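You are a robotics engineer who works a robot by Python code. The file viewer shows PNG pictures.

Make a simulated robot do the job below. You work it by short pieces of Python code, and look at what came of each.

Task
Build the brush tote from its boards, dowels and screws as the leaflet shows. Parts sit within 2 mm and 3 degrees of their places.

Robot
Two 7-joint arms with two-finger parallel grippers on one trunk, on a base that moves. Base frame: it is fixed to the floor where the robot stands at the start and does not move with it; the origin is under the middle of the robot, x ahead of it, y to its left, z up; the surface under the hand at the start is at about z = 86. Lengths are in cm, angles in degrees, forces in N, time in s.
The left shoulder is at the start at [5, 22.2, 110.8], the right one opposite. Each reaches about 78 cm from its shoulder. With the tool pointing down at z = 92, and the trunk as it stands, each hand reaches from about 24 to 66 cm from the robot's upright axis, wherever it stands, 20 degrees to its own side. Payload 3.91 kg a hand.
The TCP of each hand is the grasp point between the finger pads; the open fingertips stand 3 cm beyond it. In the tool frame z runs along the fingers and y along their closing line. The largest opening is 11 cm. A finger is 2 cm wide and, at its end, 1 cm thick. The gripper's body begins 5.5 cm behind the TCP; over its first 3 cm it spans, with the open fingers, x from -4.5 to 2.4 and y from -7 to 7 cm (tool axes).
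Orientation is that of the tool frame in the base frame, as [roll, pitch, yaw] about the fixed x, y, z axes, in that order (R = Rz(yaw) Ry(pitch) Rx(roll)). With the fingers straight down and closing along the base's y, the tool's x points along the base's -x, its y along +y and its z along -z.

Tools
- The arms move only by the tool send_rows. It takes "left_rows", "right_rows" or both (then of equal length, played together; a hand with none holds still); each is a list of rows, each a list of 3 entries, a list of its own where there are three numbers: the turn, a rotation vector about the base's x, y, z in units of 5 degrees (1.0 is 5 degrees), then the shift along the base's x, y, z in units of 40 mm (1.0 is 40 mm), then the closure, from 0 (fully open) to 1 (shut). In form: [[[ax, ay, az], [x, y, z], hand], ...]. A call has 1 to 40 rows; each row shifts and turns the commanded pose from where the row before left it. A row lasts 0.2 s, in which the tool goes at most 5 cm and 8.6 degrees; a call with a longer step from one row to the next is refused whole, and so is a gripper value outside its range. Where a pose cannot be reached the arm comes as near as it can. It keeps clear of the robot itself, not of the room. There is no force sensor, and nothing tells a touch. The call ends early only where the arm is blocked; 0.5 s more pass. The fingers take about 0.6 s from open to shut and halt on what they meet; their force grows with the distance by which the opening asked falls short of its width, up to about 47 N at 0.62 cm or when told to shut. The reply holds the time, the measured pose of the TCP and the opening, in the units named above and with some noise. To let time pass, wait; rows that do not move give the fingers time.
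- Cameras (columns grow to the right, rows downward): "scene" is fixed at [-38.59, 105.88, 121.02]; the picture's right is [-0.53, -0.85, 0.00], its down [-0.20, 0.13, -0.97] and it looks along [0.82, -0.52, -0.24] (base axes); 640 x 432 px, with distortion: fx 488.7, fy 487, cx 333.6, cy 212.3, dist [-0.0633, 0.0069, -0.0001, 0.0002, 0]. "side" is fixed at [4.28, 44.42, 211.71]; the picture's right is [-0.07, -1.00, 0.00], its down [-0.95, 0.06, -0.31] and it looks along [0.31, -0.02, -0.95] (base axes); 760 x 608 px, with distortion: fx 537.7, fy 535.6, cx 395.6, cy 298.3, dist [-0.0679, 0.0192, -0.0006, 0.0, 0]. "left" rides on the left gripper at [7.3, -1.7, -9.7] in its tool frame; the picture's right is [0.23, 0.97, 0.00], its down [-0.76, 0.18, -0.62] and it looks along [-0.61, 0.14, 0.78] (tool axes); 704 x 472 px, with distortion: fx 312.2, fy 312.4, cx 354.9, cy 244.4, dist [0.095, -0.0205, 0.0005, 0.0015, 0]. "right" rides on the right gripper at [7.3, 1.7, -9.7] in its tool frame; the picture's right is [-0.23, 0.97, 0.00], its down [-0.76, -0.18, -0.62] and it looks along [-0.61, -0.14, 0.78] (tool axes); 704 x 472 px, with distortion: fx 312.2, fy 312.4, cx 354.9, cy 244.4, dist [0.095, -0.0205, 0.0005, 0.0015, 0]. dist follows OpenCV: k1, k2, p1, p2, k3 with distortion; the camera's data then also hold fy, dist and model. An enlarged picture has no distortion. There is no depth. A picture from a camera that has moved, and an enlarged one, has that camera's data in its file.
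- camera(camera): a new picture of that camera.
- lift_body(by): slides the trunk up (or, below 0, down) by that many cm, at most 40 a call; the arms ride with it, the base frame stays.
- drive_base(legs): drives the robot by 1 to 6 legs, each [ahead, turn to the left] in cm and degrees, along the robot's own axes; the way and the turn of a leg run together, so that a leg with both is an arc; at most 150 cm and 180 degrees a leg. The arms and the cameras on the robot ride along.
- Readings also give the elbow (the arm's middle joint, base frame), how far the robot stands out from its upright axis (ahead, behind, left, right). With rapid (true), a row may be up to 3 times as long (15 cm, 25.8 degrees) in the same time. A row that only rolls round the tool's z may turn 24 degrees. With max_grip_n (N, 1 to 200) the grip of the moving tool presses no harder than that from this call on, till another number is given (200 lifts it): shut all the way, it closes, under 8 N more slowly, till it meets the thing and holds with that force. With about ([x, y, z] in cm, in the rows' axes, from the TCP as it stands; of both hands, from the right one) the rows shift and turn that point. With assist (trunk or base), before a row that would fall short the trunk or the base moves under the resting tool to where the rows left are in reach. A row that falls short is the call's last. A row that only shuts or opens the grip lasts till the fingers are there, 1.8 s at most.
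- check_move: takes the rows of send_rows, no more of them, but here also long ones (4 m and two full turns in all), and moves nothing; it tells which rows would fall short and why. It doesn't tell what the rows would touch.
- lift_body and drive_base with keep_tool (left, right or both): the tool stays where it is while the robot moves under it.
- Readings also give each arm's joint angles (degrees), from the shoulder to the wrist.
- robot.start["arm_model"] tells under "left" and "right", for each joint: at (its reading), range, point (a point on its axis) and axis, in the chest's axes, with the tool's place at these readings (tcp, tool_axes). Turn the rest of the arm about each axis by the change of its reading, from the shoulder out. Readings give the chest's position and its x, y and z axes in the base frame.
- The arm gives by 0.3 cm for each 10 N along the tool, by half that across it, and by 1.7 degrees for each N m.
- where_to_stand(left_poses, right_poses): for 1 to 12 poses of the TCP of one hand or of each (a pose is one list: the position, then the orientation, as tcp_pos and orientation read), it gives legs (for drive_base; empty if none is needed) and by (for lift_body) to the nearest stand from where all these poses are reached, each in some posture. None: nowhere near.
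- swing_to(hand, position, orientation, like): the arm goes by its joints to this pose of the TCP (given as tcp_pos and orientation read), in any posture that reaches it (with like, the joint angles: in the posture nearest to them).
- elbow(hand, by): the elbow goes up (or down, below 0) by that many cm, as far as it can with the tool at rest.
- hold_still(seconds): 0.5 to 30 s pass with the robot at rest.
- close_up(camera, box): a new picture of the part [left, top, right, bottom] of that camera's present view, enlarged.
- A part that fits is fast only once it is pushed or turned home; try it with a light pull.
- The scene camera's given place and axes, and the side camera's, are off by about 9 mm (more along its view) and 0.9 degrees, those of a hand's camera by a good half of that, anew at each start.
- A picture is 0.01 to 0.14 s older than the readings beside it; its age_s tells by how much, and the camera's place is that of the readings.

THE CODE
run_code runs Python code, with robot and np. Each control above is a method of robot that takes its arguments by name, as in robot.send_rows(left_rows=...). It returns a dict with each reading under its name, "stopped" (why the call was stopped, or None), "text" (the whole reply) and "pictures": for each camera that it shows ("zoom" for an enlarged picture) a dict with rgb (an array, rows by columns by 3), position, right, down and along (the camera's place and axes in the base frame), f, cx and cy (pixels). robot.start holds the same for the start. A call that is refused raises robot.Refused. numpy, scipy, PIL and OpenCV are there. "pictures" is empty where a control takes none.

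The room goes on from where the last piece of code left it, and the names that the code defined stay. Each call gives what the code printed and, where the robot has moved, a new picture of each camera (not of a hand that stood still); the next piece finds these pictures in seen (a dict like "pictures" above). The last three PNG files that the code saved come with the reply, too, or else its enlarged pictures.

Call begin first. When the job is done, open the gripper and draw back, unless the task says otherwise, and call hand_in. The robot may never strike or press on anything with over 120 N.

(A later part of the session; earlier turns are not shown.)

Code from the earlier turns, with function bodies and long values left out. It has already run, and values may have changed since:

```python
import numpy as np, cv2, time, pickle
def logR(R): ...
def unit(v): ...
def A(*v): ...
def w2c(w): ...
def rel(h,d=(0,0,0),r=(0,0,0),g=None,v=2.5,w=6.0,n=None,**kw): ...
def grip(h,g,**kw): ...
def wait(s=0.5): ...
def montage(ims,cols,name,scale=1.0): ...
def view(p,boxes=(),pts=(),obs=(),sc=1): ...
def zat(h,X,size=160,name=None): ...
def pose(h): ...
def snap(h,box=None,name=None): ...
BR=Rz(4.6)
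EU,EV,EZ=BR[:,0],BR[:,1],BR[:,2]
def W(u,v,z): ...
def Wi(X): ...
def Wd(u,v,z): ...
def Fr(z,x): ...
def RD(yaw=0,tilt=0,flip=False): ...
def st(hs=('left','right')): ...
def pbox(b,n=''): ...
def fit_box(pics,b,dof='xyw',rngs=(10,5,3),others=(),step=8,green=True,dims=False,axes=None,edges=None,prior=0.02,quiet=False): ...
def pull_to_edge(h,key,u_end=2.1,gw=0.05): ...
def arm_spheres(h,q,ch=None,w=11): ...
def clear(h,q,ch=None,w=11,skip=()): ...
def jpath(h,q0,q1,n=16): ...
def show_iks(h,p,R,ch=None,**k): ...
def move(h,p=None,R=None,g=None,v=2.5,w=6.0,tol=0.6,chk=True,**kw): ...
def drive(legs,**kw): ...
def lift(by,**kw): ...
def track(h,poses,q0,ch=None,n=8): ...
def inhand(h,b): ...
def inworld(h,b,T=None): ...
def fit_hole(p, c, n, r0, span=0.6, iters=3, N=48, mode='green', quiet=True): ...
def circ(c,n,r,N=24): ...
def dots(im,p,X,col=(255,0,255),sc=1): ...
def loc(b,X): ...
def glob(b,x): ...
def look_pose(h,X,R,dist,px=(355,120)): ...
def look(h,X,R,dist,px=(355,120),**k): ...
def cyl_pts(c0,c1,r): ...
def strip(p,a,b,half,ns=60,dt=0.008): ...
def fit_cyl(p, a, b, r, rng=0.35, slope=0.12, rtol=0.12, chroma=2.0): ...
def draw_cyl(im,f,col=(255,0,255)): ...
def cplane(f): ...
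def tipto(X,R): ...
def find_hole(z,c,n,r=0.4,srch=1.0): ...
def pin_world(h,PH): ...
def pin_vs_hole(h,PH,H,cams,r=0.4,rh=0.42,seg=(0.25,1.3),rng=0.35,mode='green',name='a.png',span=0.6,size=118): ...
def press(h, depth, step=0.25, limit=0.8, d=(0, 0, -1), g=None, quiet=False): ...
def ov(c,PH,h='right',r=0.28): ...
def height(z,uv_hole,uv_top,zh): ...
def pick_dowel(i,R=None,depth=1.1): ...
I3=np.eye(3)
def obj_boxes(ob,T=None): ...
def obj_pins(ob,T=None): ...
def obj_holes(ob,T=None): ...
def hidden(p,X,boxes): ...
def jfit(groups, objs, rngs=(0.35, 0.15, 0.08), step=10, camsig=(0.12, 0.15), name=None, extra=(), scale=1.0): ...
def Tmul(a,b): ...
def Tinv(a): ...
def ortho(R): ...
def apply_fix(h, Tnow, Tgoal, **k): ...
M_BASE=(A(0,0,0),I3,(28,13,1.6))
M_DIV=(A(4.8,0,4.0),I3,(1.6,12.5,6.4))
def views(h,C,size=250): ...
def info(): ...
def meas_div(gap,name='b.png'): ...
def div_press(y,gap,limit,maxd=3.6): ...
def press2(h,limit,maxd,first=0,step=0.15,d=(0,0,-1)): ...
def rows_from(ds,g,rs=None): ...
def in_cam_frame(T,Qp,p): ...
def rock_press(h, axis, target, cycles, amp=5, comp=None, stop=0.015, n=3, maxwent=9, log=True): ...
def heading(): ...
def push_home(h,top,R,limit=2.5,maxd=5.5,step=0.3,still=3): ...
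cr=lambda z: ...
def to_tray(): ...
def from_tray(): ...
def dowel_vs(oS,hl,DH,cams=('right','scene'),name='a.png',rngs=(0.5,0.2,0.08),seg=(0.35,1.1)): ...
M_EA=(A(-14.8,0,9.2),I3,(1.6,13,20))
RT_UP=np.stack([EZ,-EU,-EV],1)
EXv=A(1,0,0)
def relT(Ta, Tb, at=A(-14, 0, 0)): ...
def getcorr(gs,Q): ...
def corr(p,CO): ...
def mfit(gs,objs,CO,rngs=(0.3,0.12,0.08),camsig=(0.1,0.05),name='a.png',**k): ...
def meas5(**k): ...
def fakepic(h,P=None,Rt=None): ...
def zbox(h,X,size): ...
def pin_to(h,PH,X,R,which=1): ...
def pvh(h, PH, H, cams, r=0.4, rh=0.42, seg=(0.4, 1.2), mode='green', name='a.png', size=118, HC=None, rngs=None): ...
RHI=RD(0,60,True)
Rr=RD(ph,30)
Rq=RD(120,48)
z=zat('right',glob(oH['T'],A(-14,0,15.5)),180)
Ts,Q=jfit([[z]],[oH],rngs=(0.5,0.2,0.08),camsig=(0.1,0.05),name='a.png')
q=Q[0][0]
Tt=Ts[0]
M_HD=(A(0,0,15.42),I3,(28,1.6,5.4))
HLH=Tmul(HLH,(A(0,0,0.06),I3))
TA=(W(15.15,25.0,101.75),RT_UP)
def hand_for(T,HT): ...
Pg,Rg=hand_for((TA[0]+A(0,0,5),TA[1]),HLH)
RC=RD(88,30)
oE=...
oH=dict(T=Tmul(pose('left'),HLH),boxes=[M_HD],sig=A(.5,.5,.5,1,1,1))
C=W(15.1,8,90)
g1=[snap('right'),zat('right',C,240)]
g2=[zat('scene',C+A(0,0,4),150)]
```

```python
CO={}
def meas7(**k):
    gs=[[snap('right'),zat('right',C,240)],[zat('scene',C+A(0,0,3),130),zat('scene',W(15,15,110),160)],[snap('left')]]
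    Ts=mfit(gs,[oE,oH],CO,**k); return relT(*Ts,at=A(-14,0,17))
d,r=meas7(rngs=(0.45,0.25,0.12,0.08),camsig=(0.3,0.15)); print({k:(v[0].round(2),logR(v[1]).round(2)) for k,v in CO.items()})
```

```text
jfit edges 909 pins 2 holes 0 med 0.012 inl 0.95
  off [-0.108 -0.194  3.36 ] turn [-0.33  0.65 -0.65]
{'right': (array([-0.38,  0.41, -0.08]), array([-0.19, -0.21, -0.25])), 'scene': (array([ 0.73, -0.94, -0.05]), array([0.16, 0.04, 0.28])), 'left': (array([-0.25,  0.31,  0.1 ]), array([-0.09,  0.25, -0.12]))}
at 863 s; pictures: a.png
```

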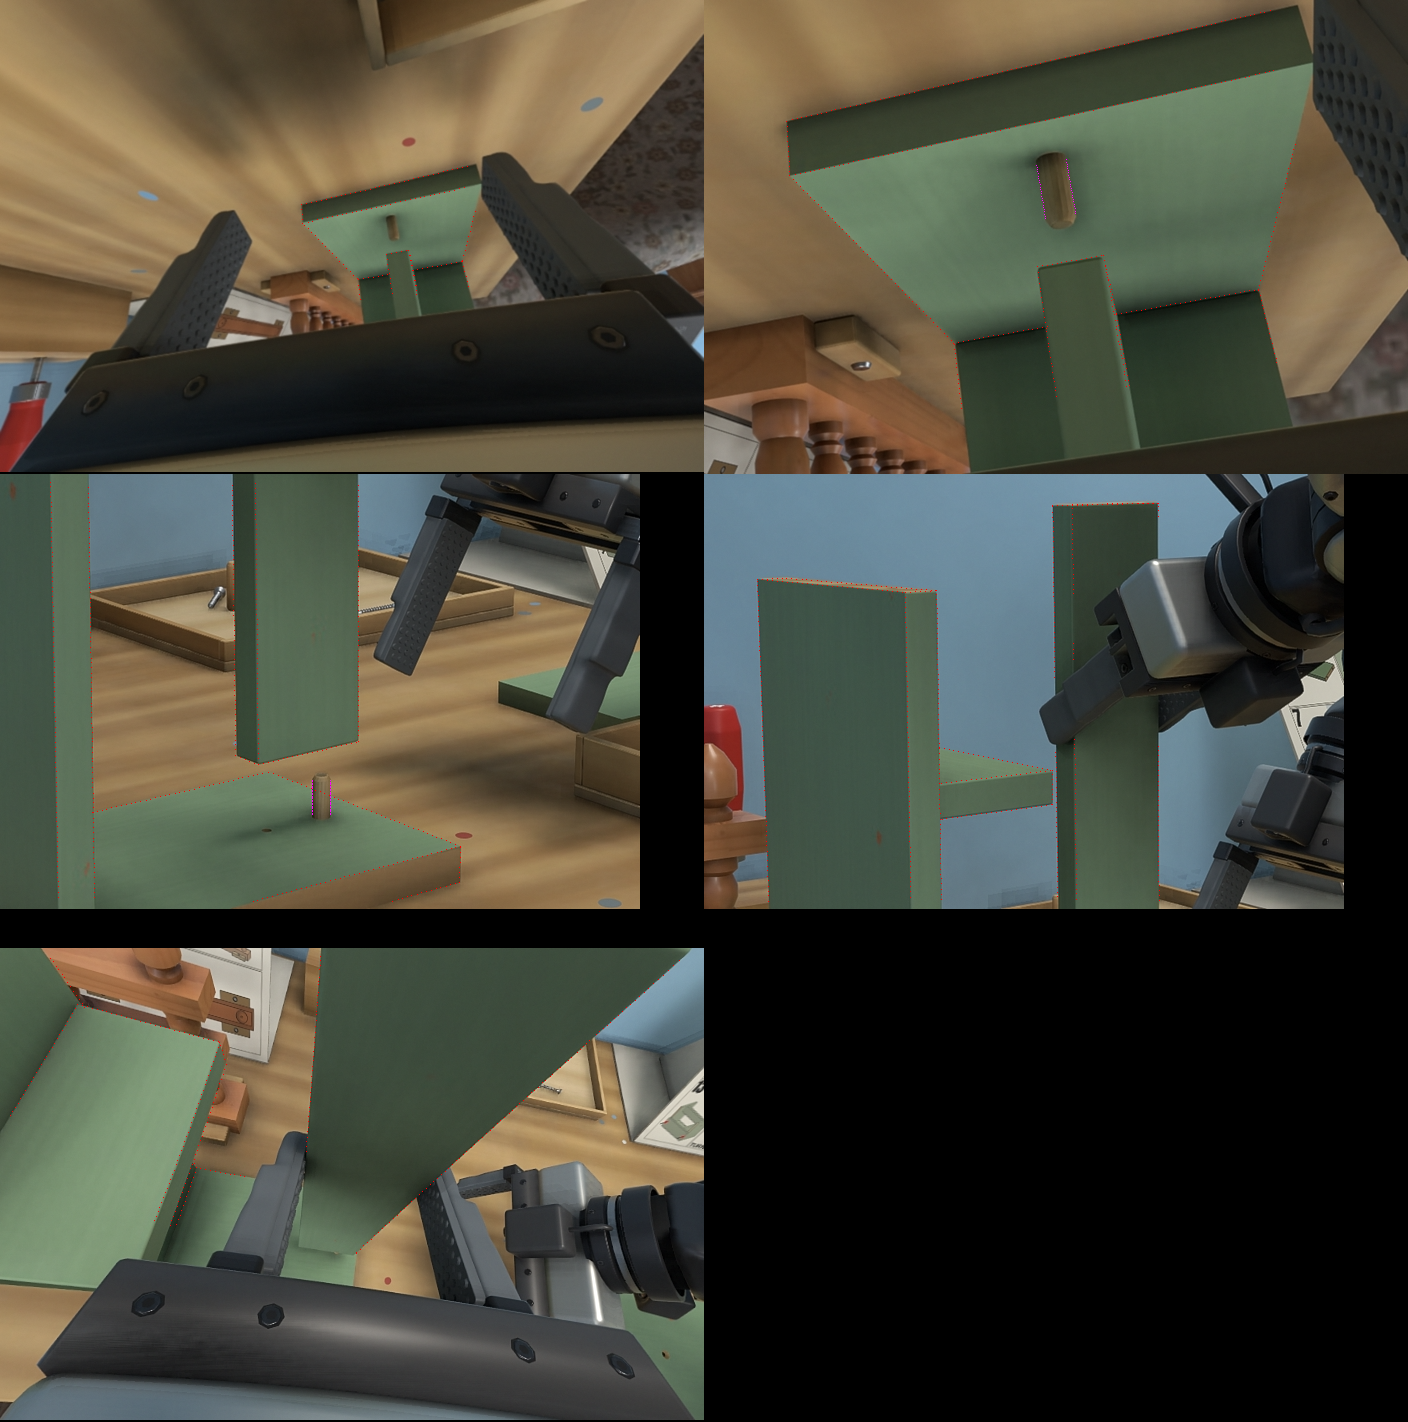

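```python
def goal(Ta,up): return (Ta[0]+Ta[1][:,0]*up,Ta[1])
Tg=goal(oE['T'],2.35); apply_fix('left',oH['T'],Tg,v=0.4); oH['T']=Tg; wait()
d,r=meas7()
```

```text
fix [-0.252  0.11  -0.909] turn [ 0.33 -0.65  0.65]
  jfit edges 918 pins 2 holes 0 med 0.011 inl 0.94
  off [0.014 0.062 2.306] turn [ 0.05 -0.21  0.08]
at 865 s; pictures: scene, left, side, a.png
```

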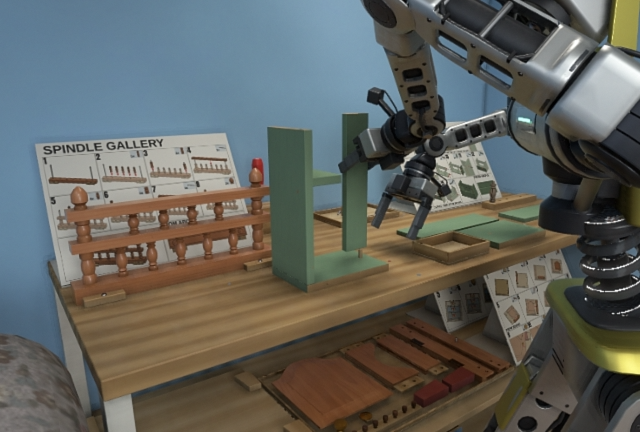

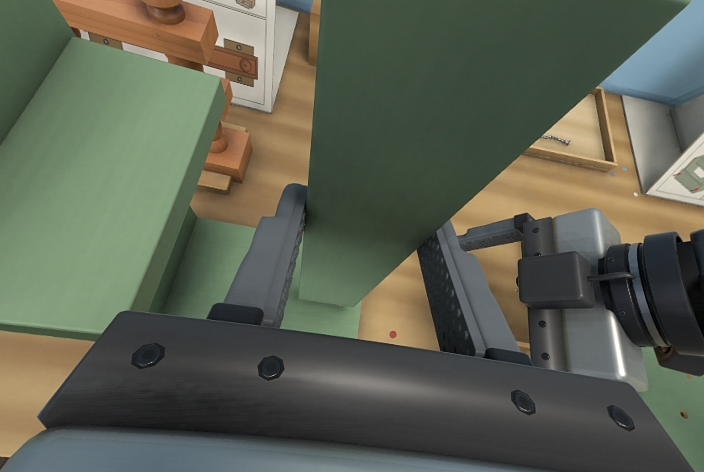

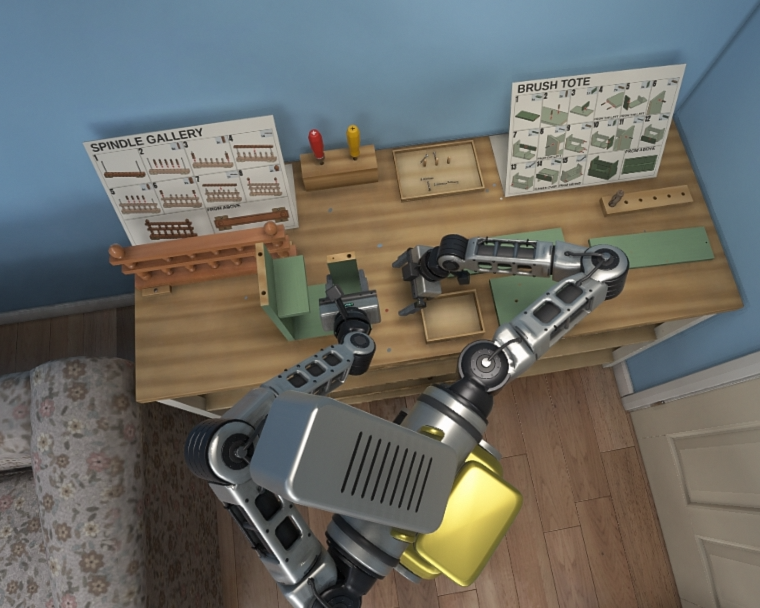

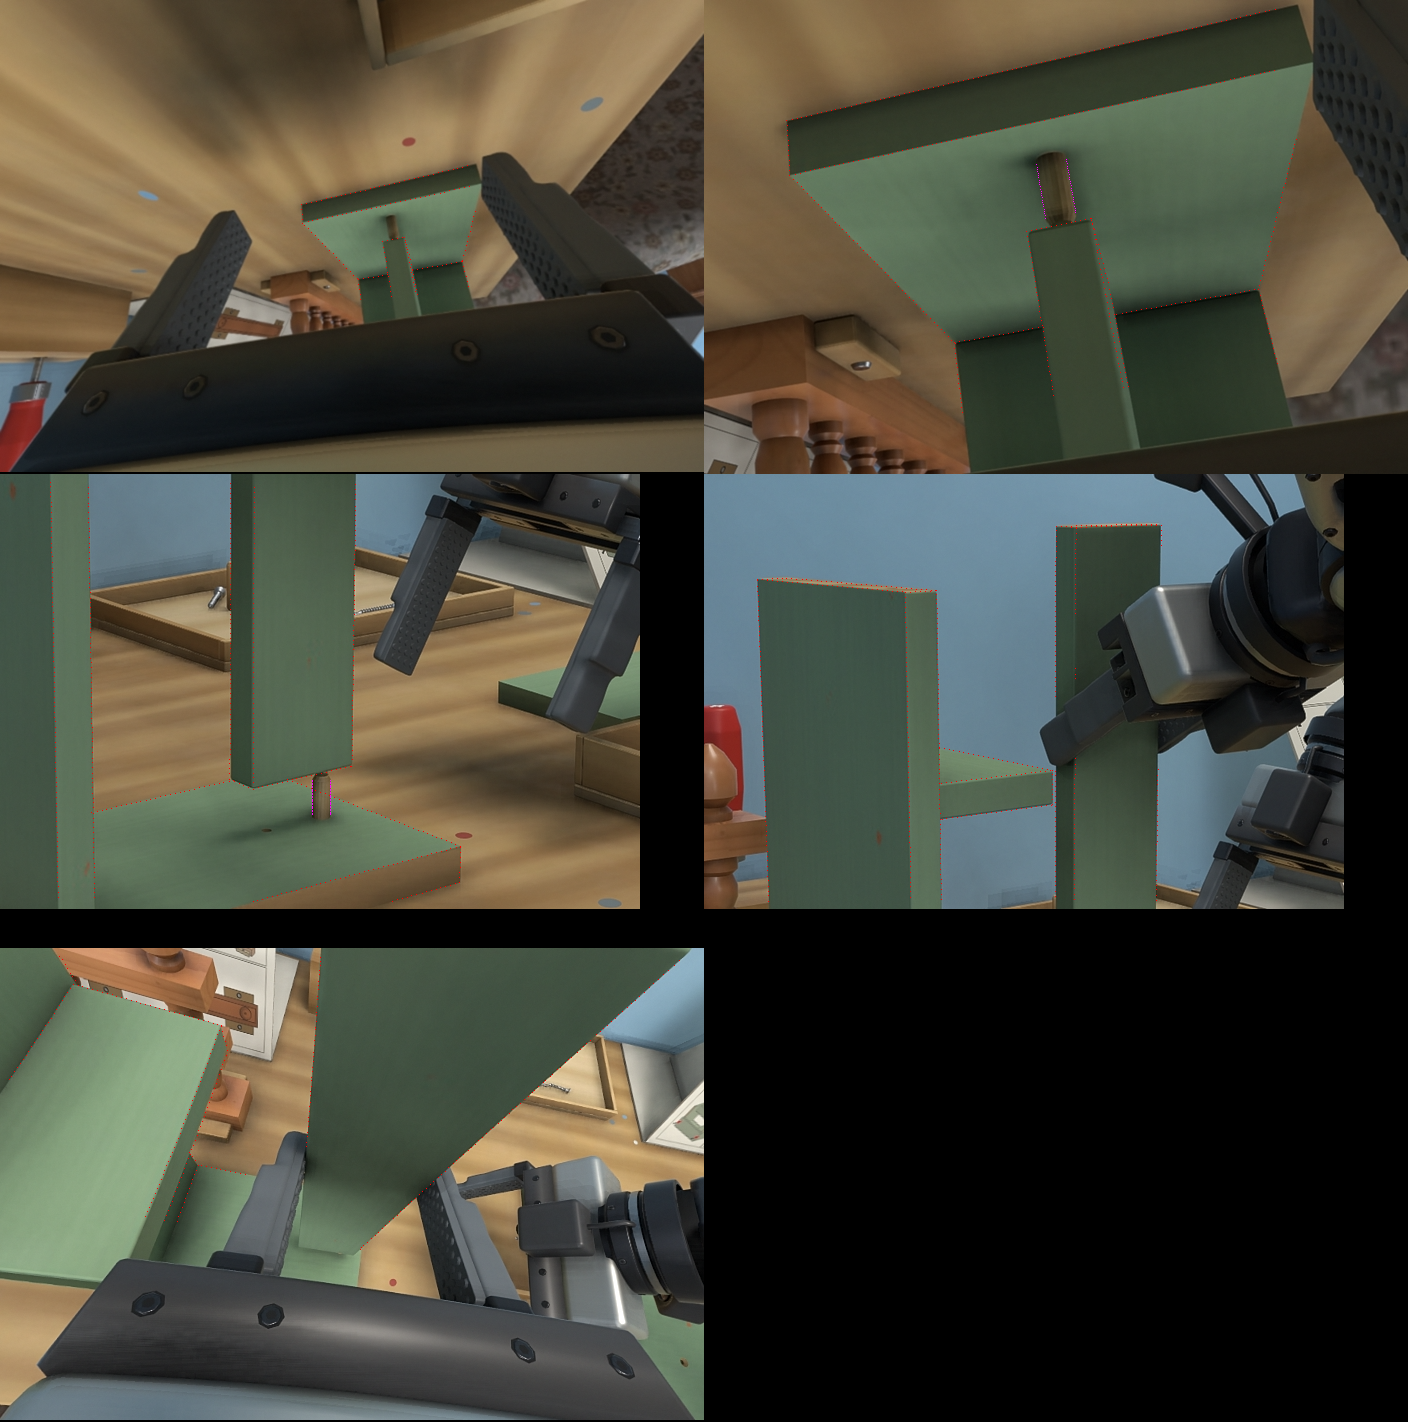

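```python
def press_cl(h,depth,step=0.2,limit=0.7,gain=0.5,d=(0,0,-1)):
    d=unit(d); snap(h); Ps=pose(h)[0]; done=0; log=[]; side=np.zeros(3); fx=np.zeros(3)
    while done<depth-1e-6:
        s=min(step,depth-done); r=rel(h,d*s+fx,n=1); side+=fx; done+=s; dp=pose(h)[0]-Ps; lag=done-dp@d; log.append((round(done,2),round(float(lag),2)))
        e=dp-d*(dp@d); fx=-gain*e if np.linalg.norm(e)>0.05 else np.zeros(3)
        if r['stopped'] or lag>limit: break
    print('press (sent,lag):',log,'drift',(BR.T@e).round(2),'sent aside',(BR.T@side).round(2)); return done,lag,side
Pa=pose('left'); rel('left',(-d[0],-d[1],-0.2),v=0.3)
done,lag,side=press_cl('left',2.0,limit=0.7); wait()
oH['T']=(oH['T'][0]+pose('left')[0]-Pa[0],oH['T'][1]); print(BR.T@logR(pose('left')[1]@Pa[1].T))
oE['pins']=[]
d,r=meas7()
```

```text
press (sent,lag): [(0.2, -0.1), (0.4, -0.1), (0.6, 0.05), (0.8, 0.12), (1.0, 0.38), (1.2, 0.5), (1.4, 0.48), (1.6, 0.58), (1.8, 0.73)] drift [ 0.03 -0.03  0.  ] sent aside [ 0.08 -0.02  0.  ]
[ 0.018 -0.495 -0.008]
  jfit edges 928 pins 0 holes 0 med 0.011 inl 0.93
  off [ 0.016 -0.009  1.098] turn [-0.06 -0.14  0.17]
at 870 s; pictures: scene, left, side, a.png
```

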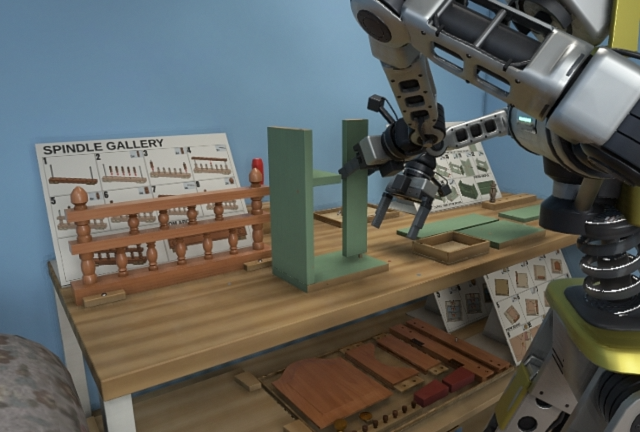

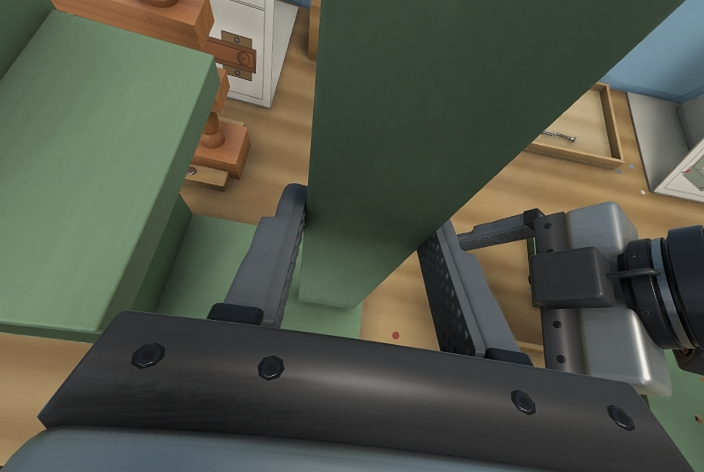

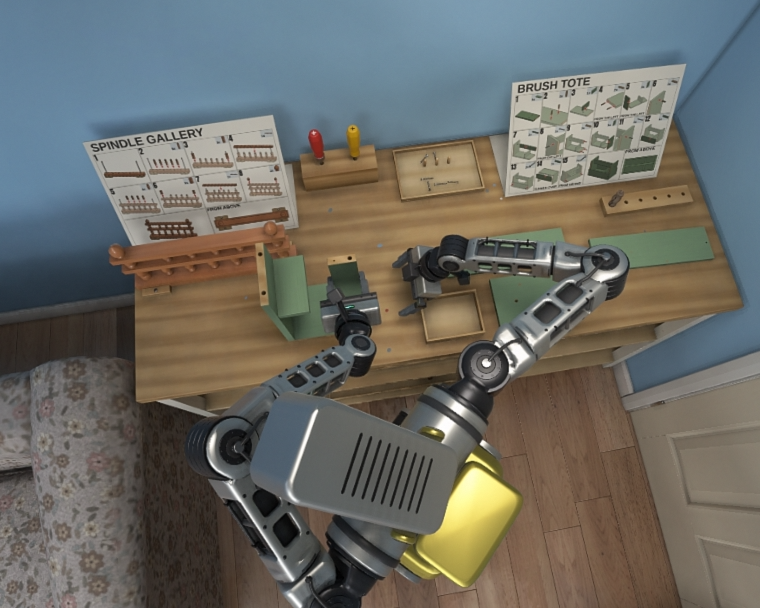

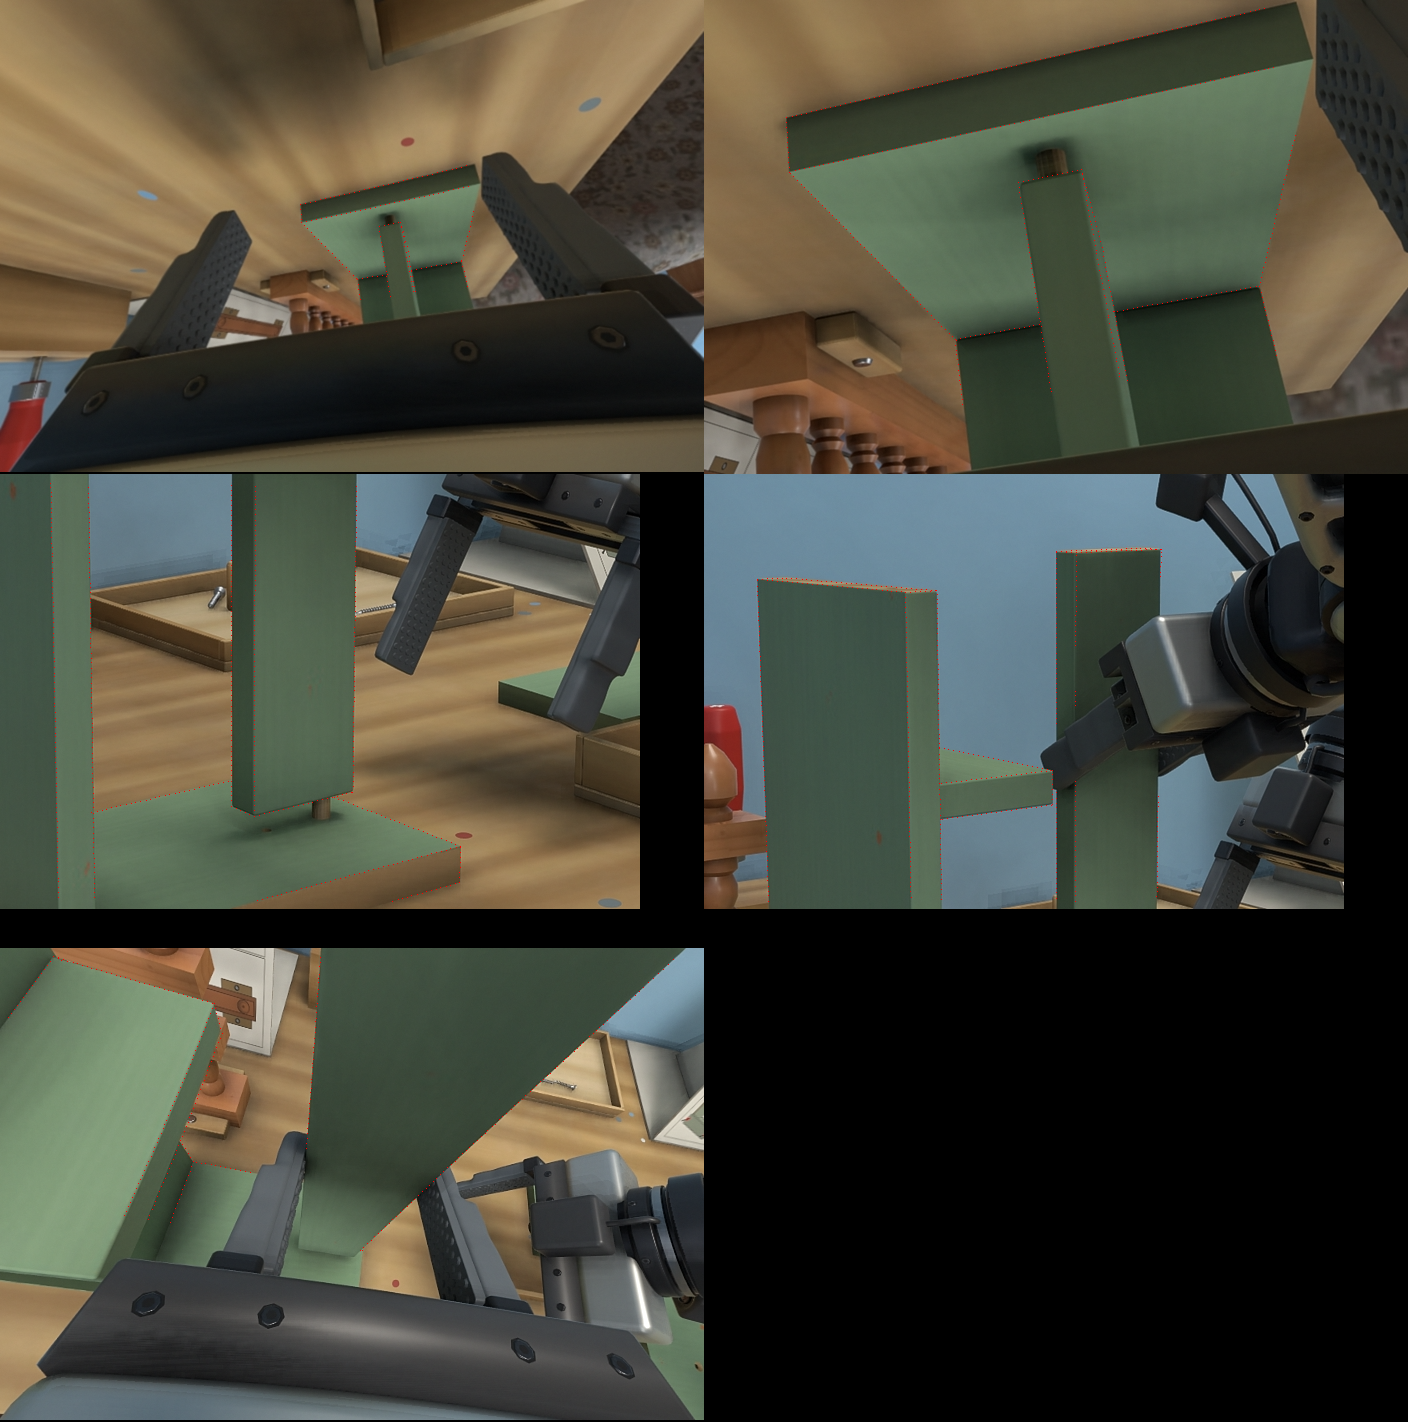

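```python
RPh=RD(80,0)
move('right',W(22,-6,104),RD(85,20),v=2.5,g=1.0)
move('right',W(23,-1,123),RD(80,8),v=2.5)
move('right',W(15.1,8.1,122.5),RPh,v=2); wait()
oH2=dict(T=(oH['T'][0]-CO['right'][0],oH['T'][1]),boxes=[M_HD],holes=[(A(14,0,17),EXv,0.42,'lum')],sig=A(.5,.5,.5,.3,.3,.3))
z=zat('right',glob(oH2['T'],A(14,0,16)),260)
Ts,Q=jfit([[z]],[oH2],camsig=(0.01,0.01),name='a.png'); top=glob(Ts[0],A(14,0,16.8)); print(Wi(top))
assert np.linalg.norm(top-W(15.1,8.2,116.6))<0.7
PL0=pose('left')
tz=push_home('right',top,RPh,limit=2.7); print(tz-top[2]); wait()
print('left moved',BR.T@(pose('left')[0]-PL0[0]),BR.T@logR(pose('left')[1]@PL0[1].T))
z=zat('scene',W(15,9,89),107,'b.png')
```

```text
jfit edges 49 pins 0 holes 0 med 0.011 inl 1.00
[ 15.115   8.403 116.442]
(went,lag) [(0.19, 0.11), (0.21, 0.39), (0.36, 0.54), (0.45, 0.75), (0.61, 0.89), (0.63, 1.17), (0.81, 1.29), (0.76, 1.64), (0.82, 1.88), (0.95, 2.05), (1.01, 2.29), (1.08, 2.52), (1.12, 2.71)]
-0.8332466030371535
left moved [ 0.118  0.091 -0.709] [-0.71   0.68  -0.021]
at 888 s; pictures: scene, right, left, side, a.png, b.png
```

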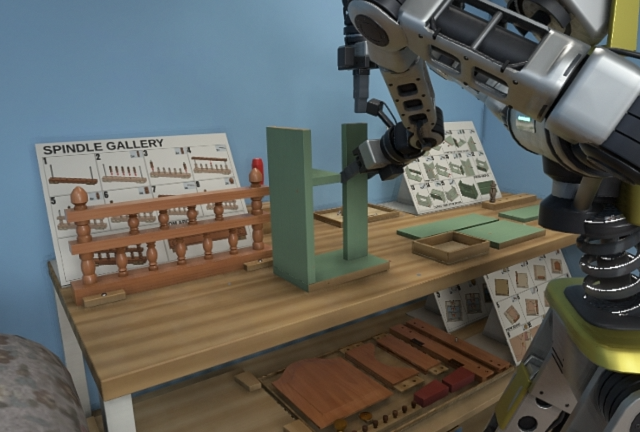

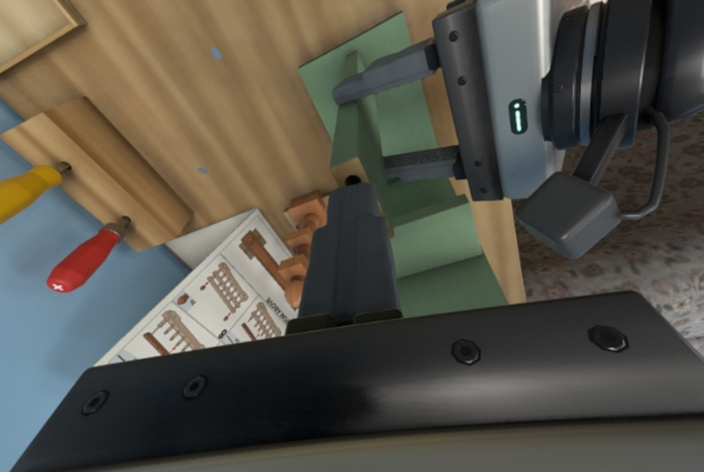

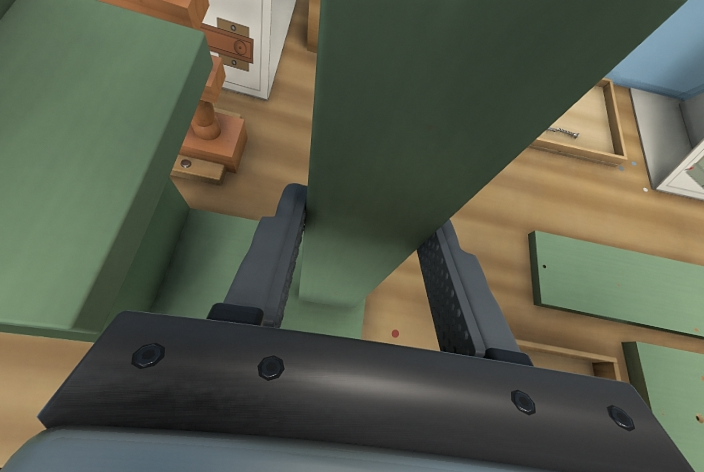

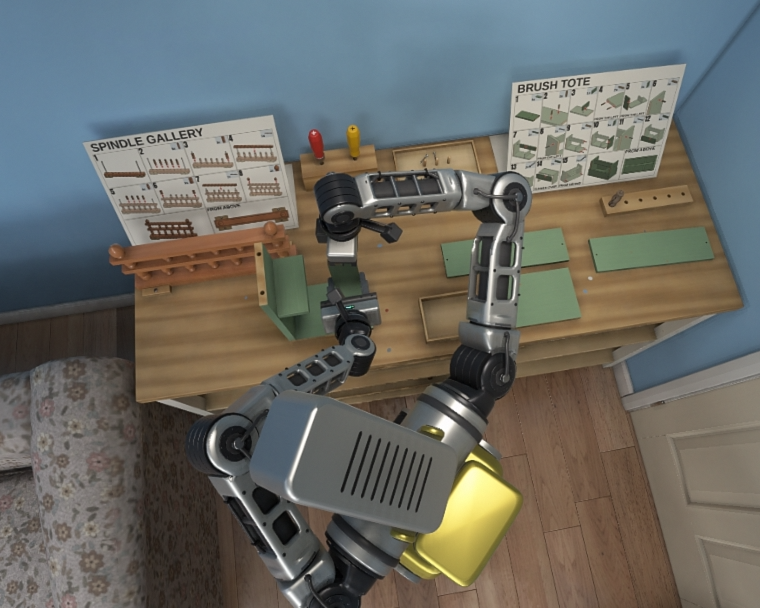

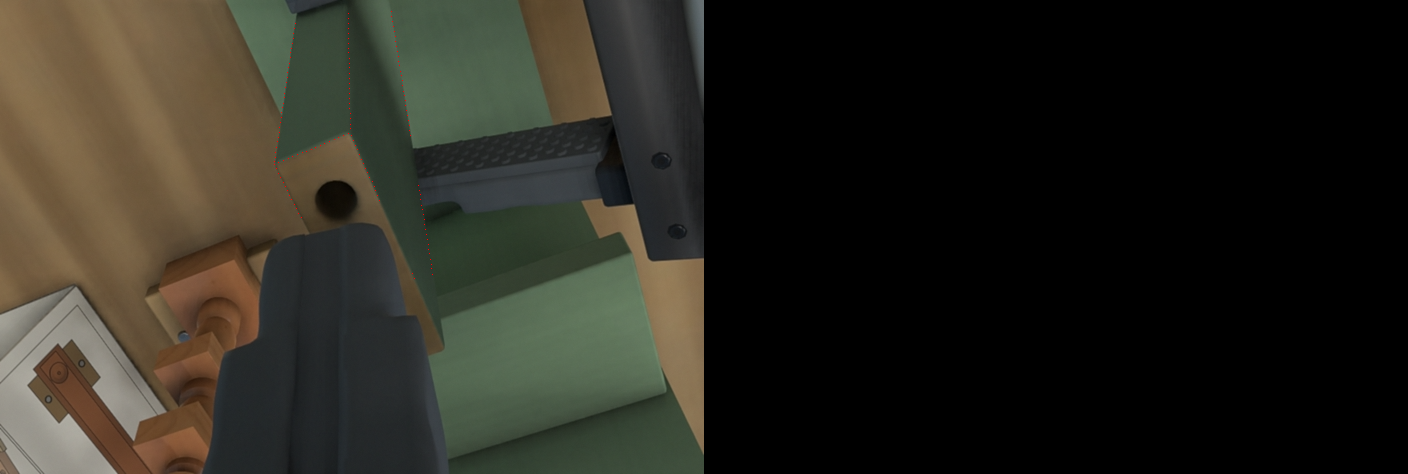

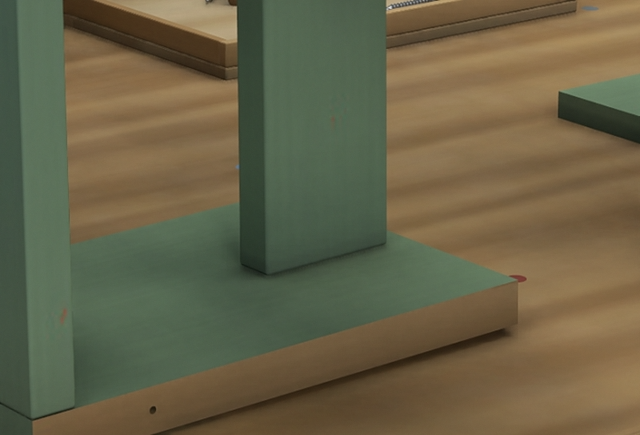

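```python
rel('left',(0,0,-0.45),v=0.3); wait()
oH['T']=goal(oE['T'],0.2)
def meas7b(**k):
    gs=[[zat('scene',C+A(0,0,1),107),zat('scene',W(15,15,110),160),zat('scene',W(13,20,90),150)]]
    Ts=mfit(gs,[dict(oE,sig=A(.1,.1,.2,.3,.3,.1)),dict(oH,sig=A(.03,.03,.5,.3,.3,.1))],CO,**k); return relT(*Ts,at=A(-14,0,17))
d,r=meas7b()
```

```text
jfit edges 727 pins 0 holes 0 med 0.013 inl 0.95
  off [0.046 0.014 0.116] turn [0.1  0.06 0.05]
at 890 s; pictures: scene, left, side, a.png
```

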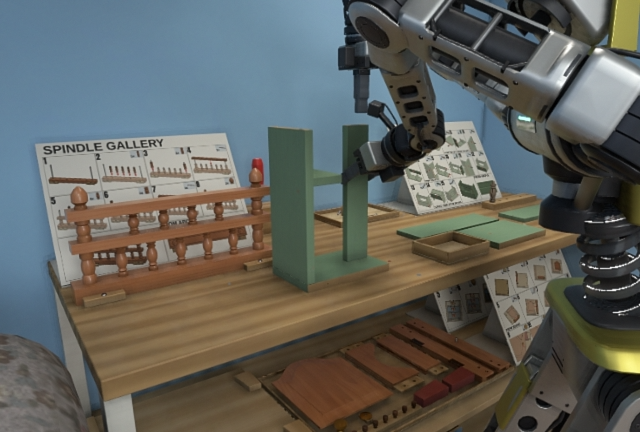

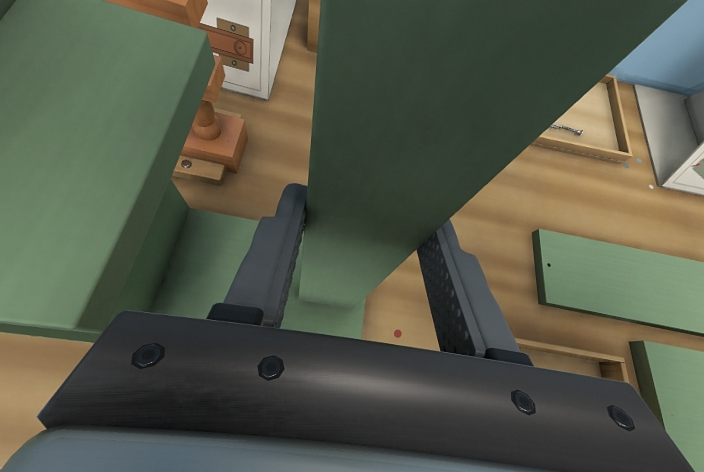

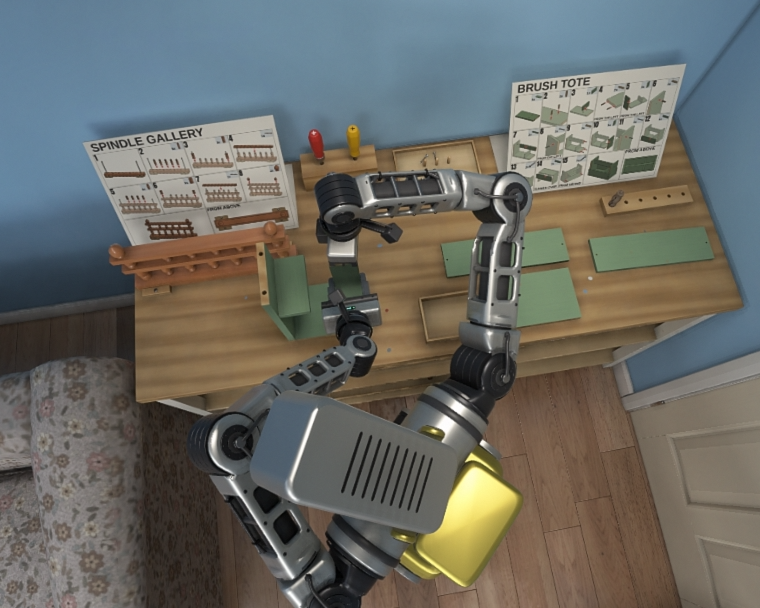

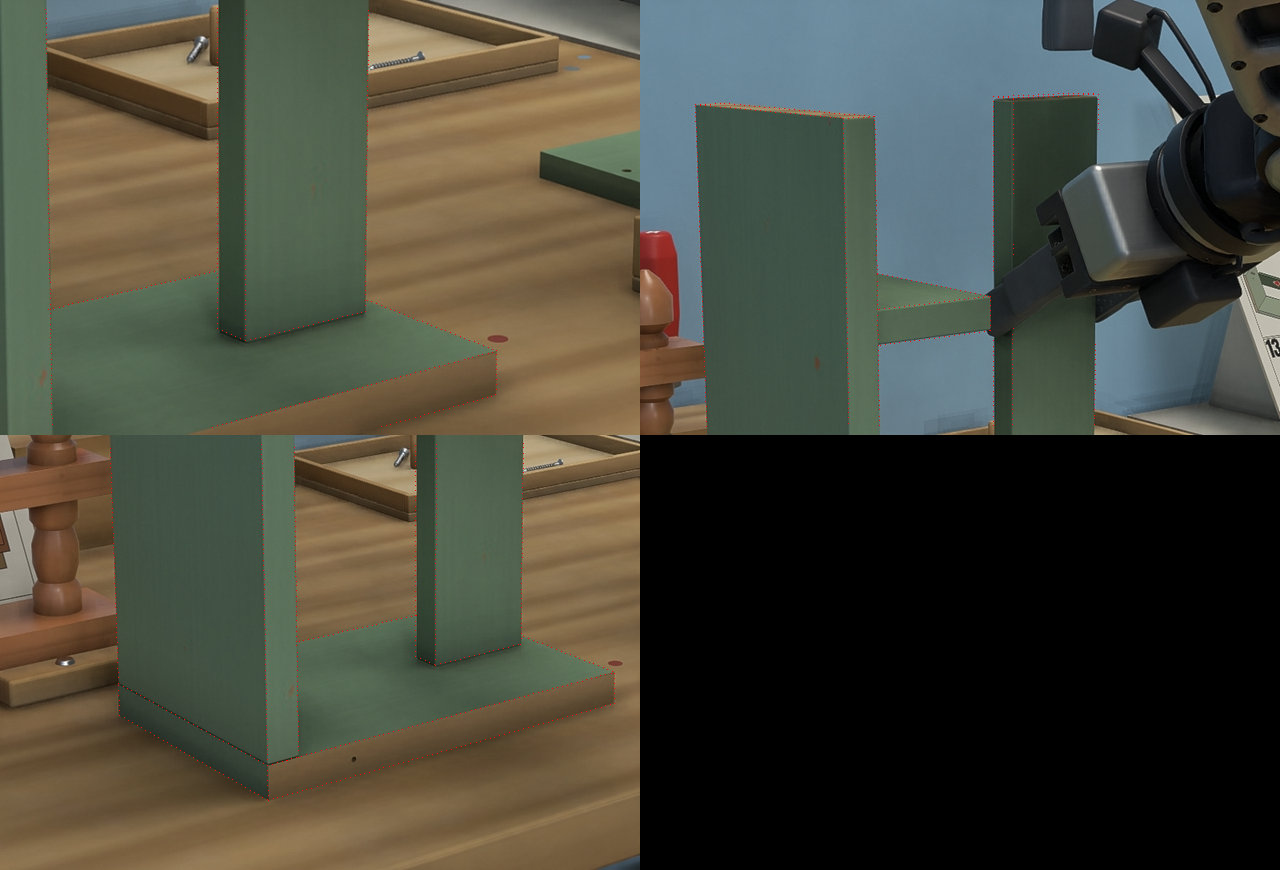

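```python
rel('left',(0,0,-0.15),v=0.3); wait(); PL0=pose('left')
tz=push_home('right',top-A(0,0,0.95),RPh,limit=2.75,step=0.4); print(tz-top[2]); wait()
print('left moved',BR.T@(pose('left')[0]-PL0[0]),BR.T@logR(pose('left')[1]@PL0[1].T))
d,r=meas7b()
```

```text
(went,lag) [(0.21, 0.19), (0.21, 0.59), (0.21, 0.99), (0.21, 1.39), (0.22, 1.78), (0.14, 2.26), (0.14, 2.66), (0.14, 2.8)]
-0.9231575625681927
left moved [0.033 0.027 0.06 ] [0.049 0.001 0.187]
  jfit edges 716 pins 0 holes 0 med 0.013 inl 0.94
  off [ 0.062 -0.002  0.113] turn [0.09 0.08 0.13]
at 900 s; pictures: scene, side, a.png
```

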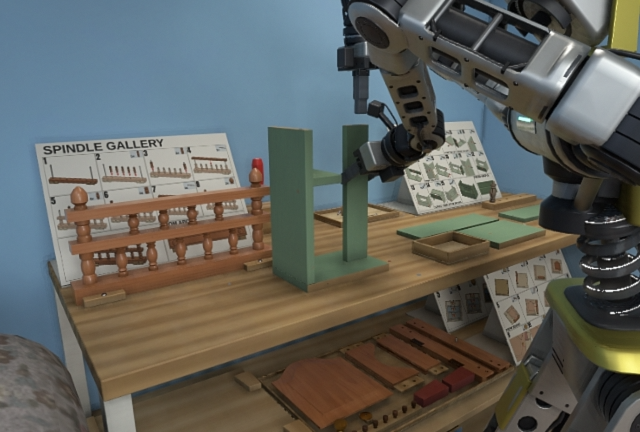

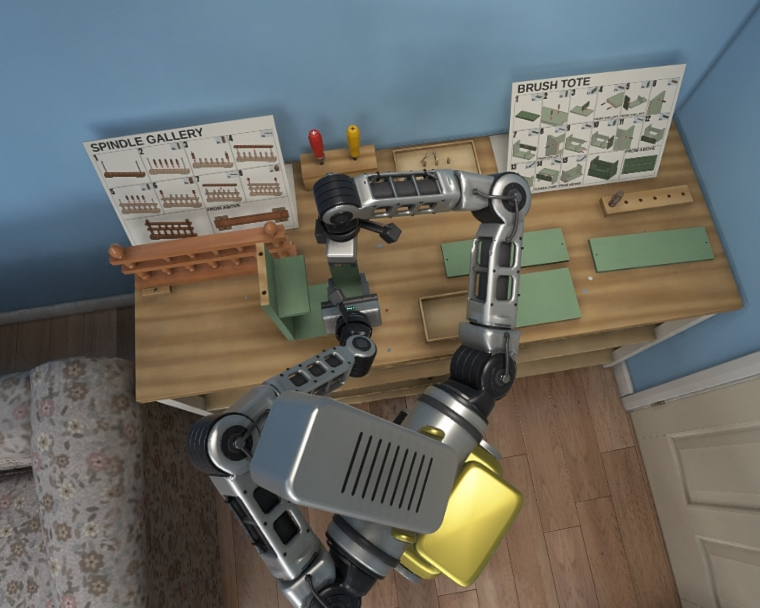

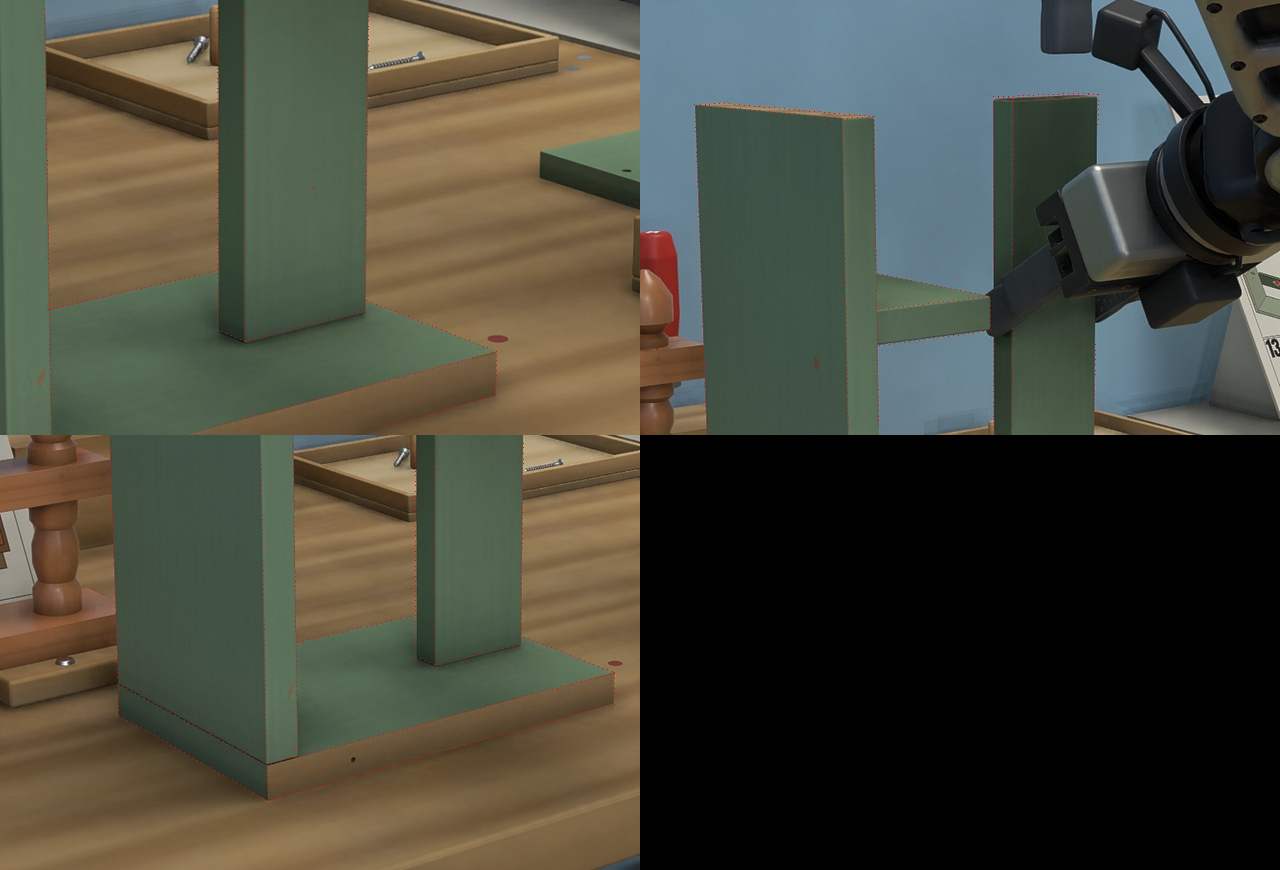

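```python
rel('right',(0,0,3),v=1.5)
grip('left',w2c(8)); rel('left',-RHI[:,2]*4-EU*5,v=1.5)
move('right',W(23,-2,123),RD(80,8),v=2.5,g=0)
move('right',W(24,-5,103),RD(100,25),v=2.5)
Rq=RD(125,40)
move('right',tipto(W(21,0,89),Rq),Rq,v=2); wait()
z=zat('right',W(15.1,9,87.8),170,'a.png'); st()
```

```text
left uvz [  4.56   9.63 108.01] z [ 0.871  0.016 -0.491] x [0.491 0.013 0.871] w 7.98 q [ 125.  -10. -108.  124. -142.   63.  120.] elb [-19.  31. 134.]
right uvz [22.16 -1.48 91.51] z [-0.365  0.526 -0.768] x [ 0.44  -0.63  -0.641] w 11.0 q [ 114.   90. -136.   99.  130.  -60.  -90.] elb [ 12. -32. 117.]
at 910 s; pictures: scene, right, left, side, a.png
```

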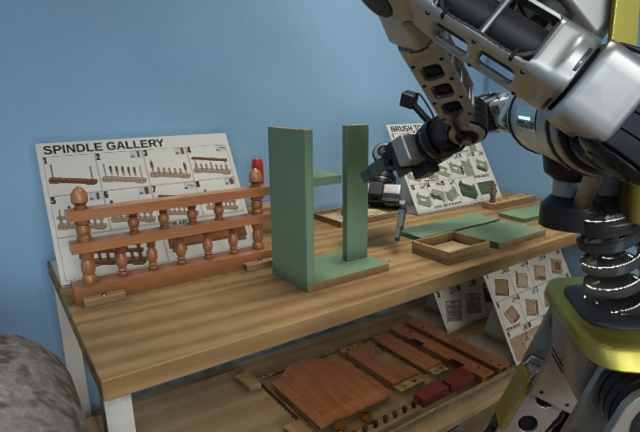

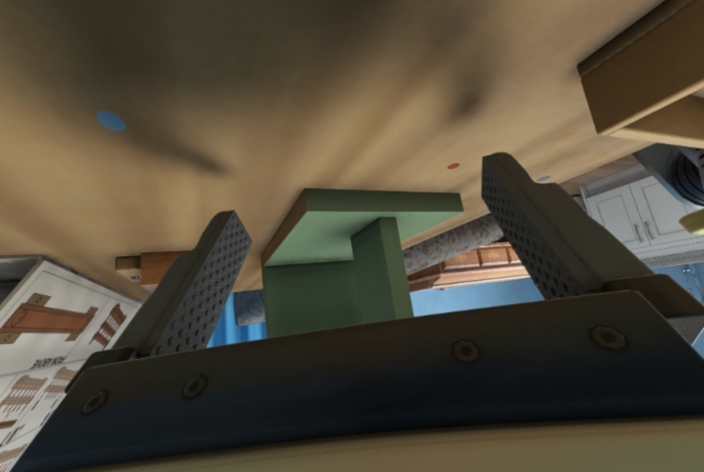

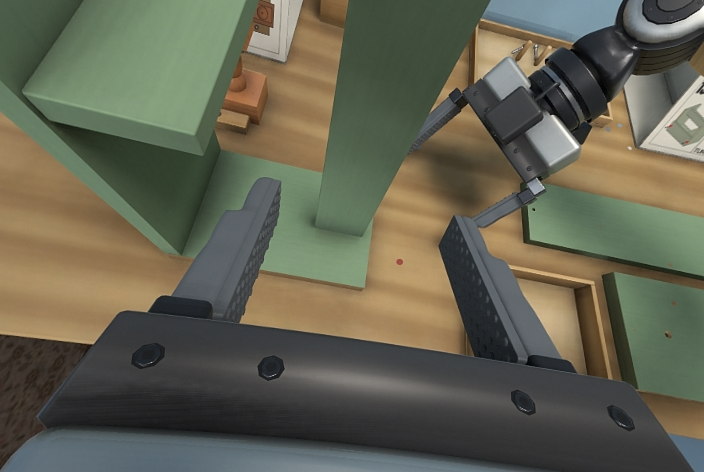

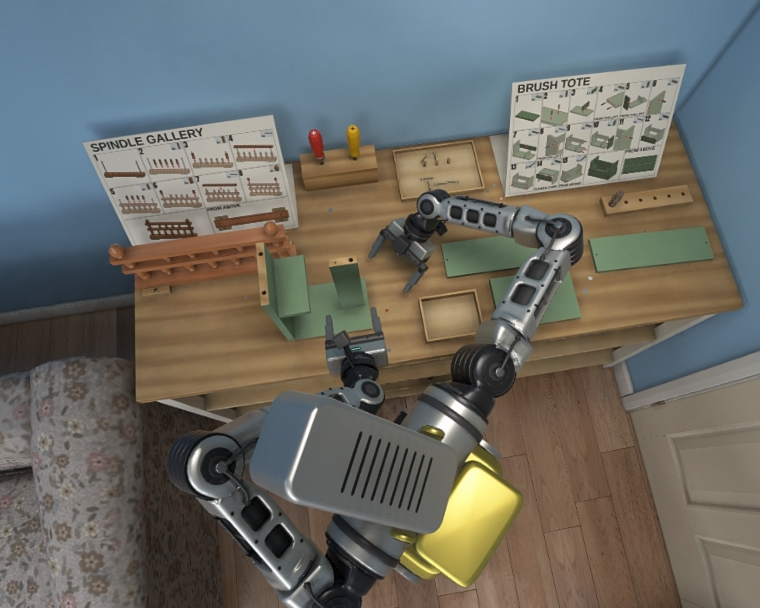

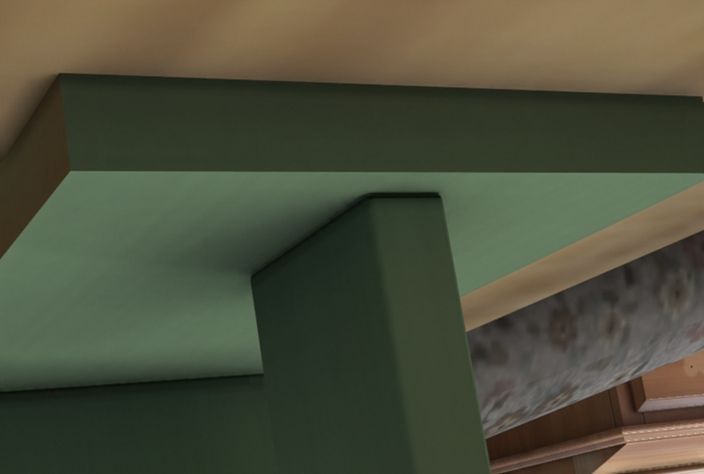

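```python
move('right',W(28,-4,103),RD(90,20),v=2.5)
Rq=RD(20,40)
move('right',tipto(W(42,5,97),Rq),Rq,v=2.5); wait()
pA=snap('right'); zA=[zat('right',W(52,3.5,97),330),zat('right',W(52,12.7,97),330)]
montage(zA,2,'a.png')
Rq=RD(55,25)
move('right',tipto(W(44,0,108),Rq),Rq,v=2.5); wait()
pB=snap('right'); zB=[zat('right',W(52,3.5,101),260),zat('right',W(52,12.7,100),220)]
montage(zB+[pA,pB],2,'b.png')
```

```text
at 919 s; pictures: scene, right, side, a.png, b.png
```

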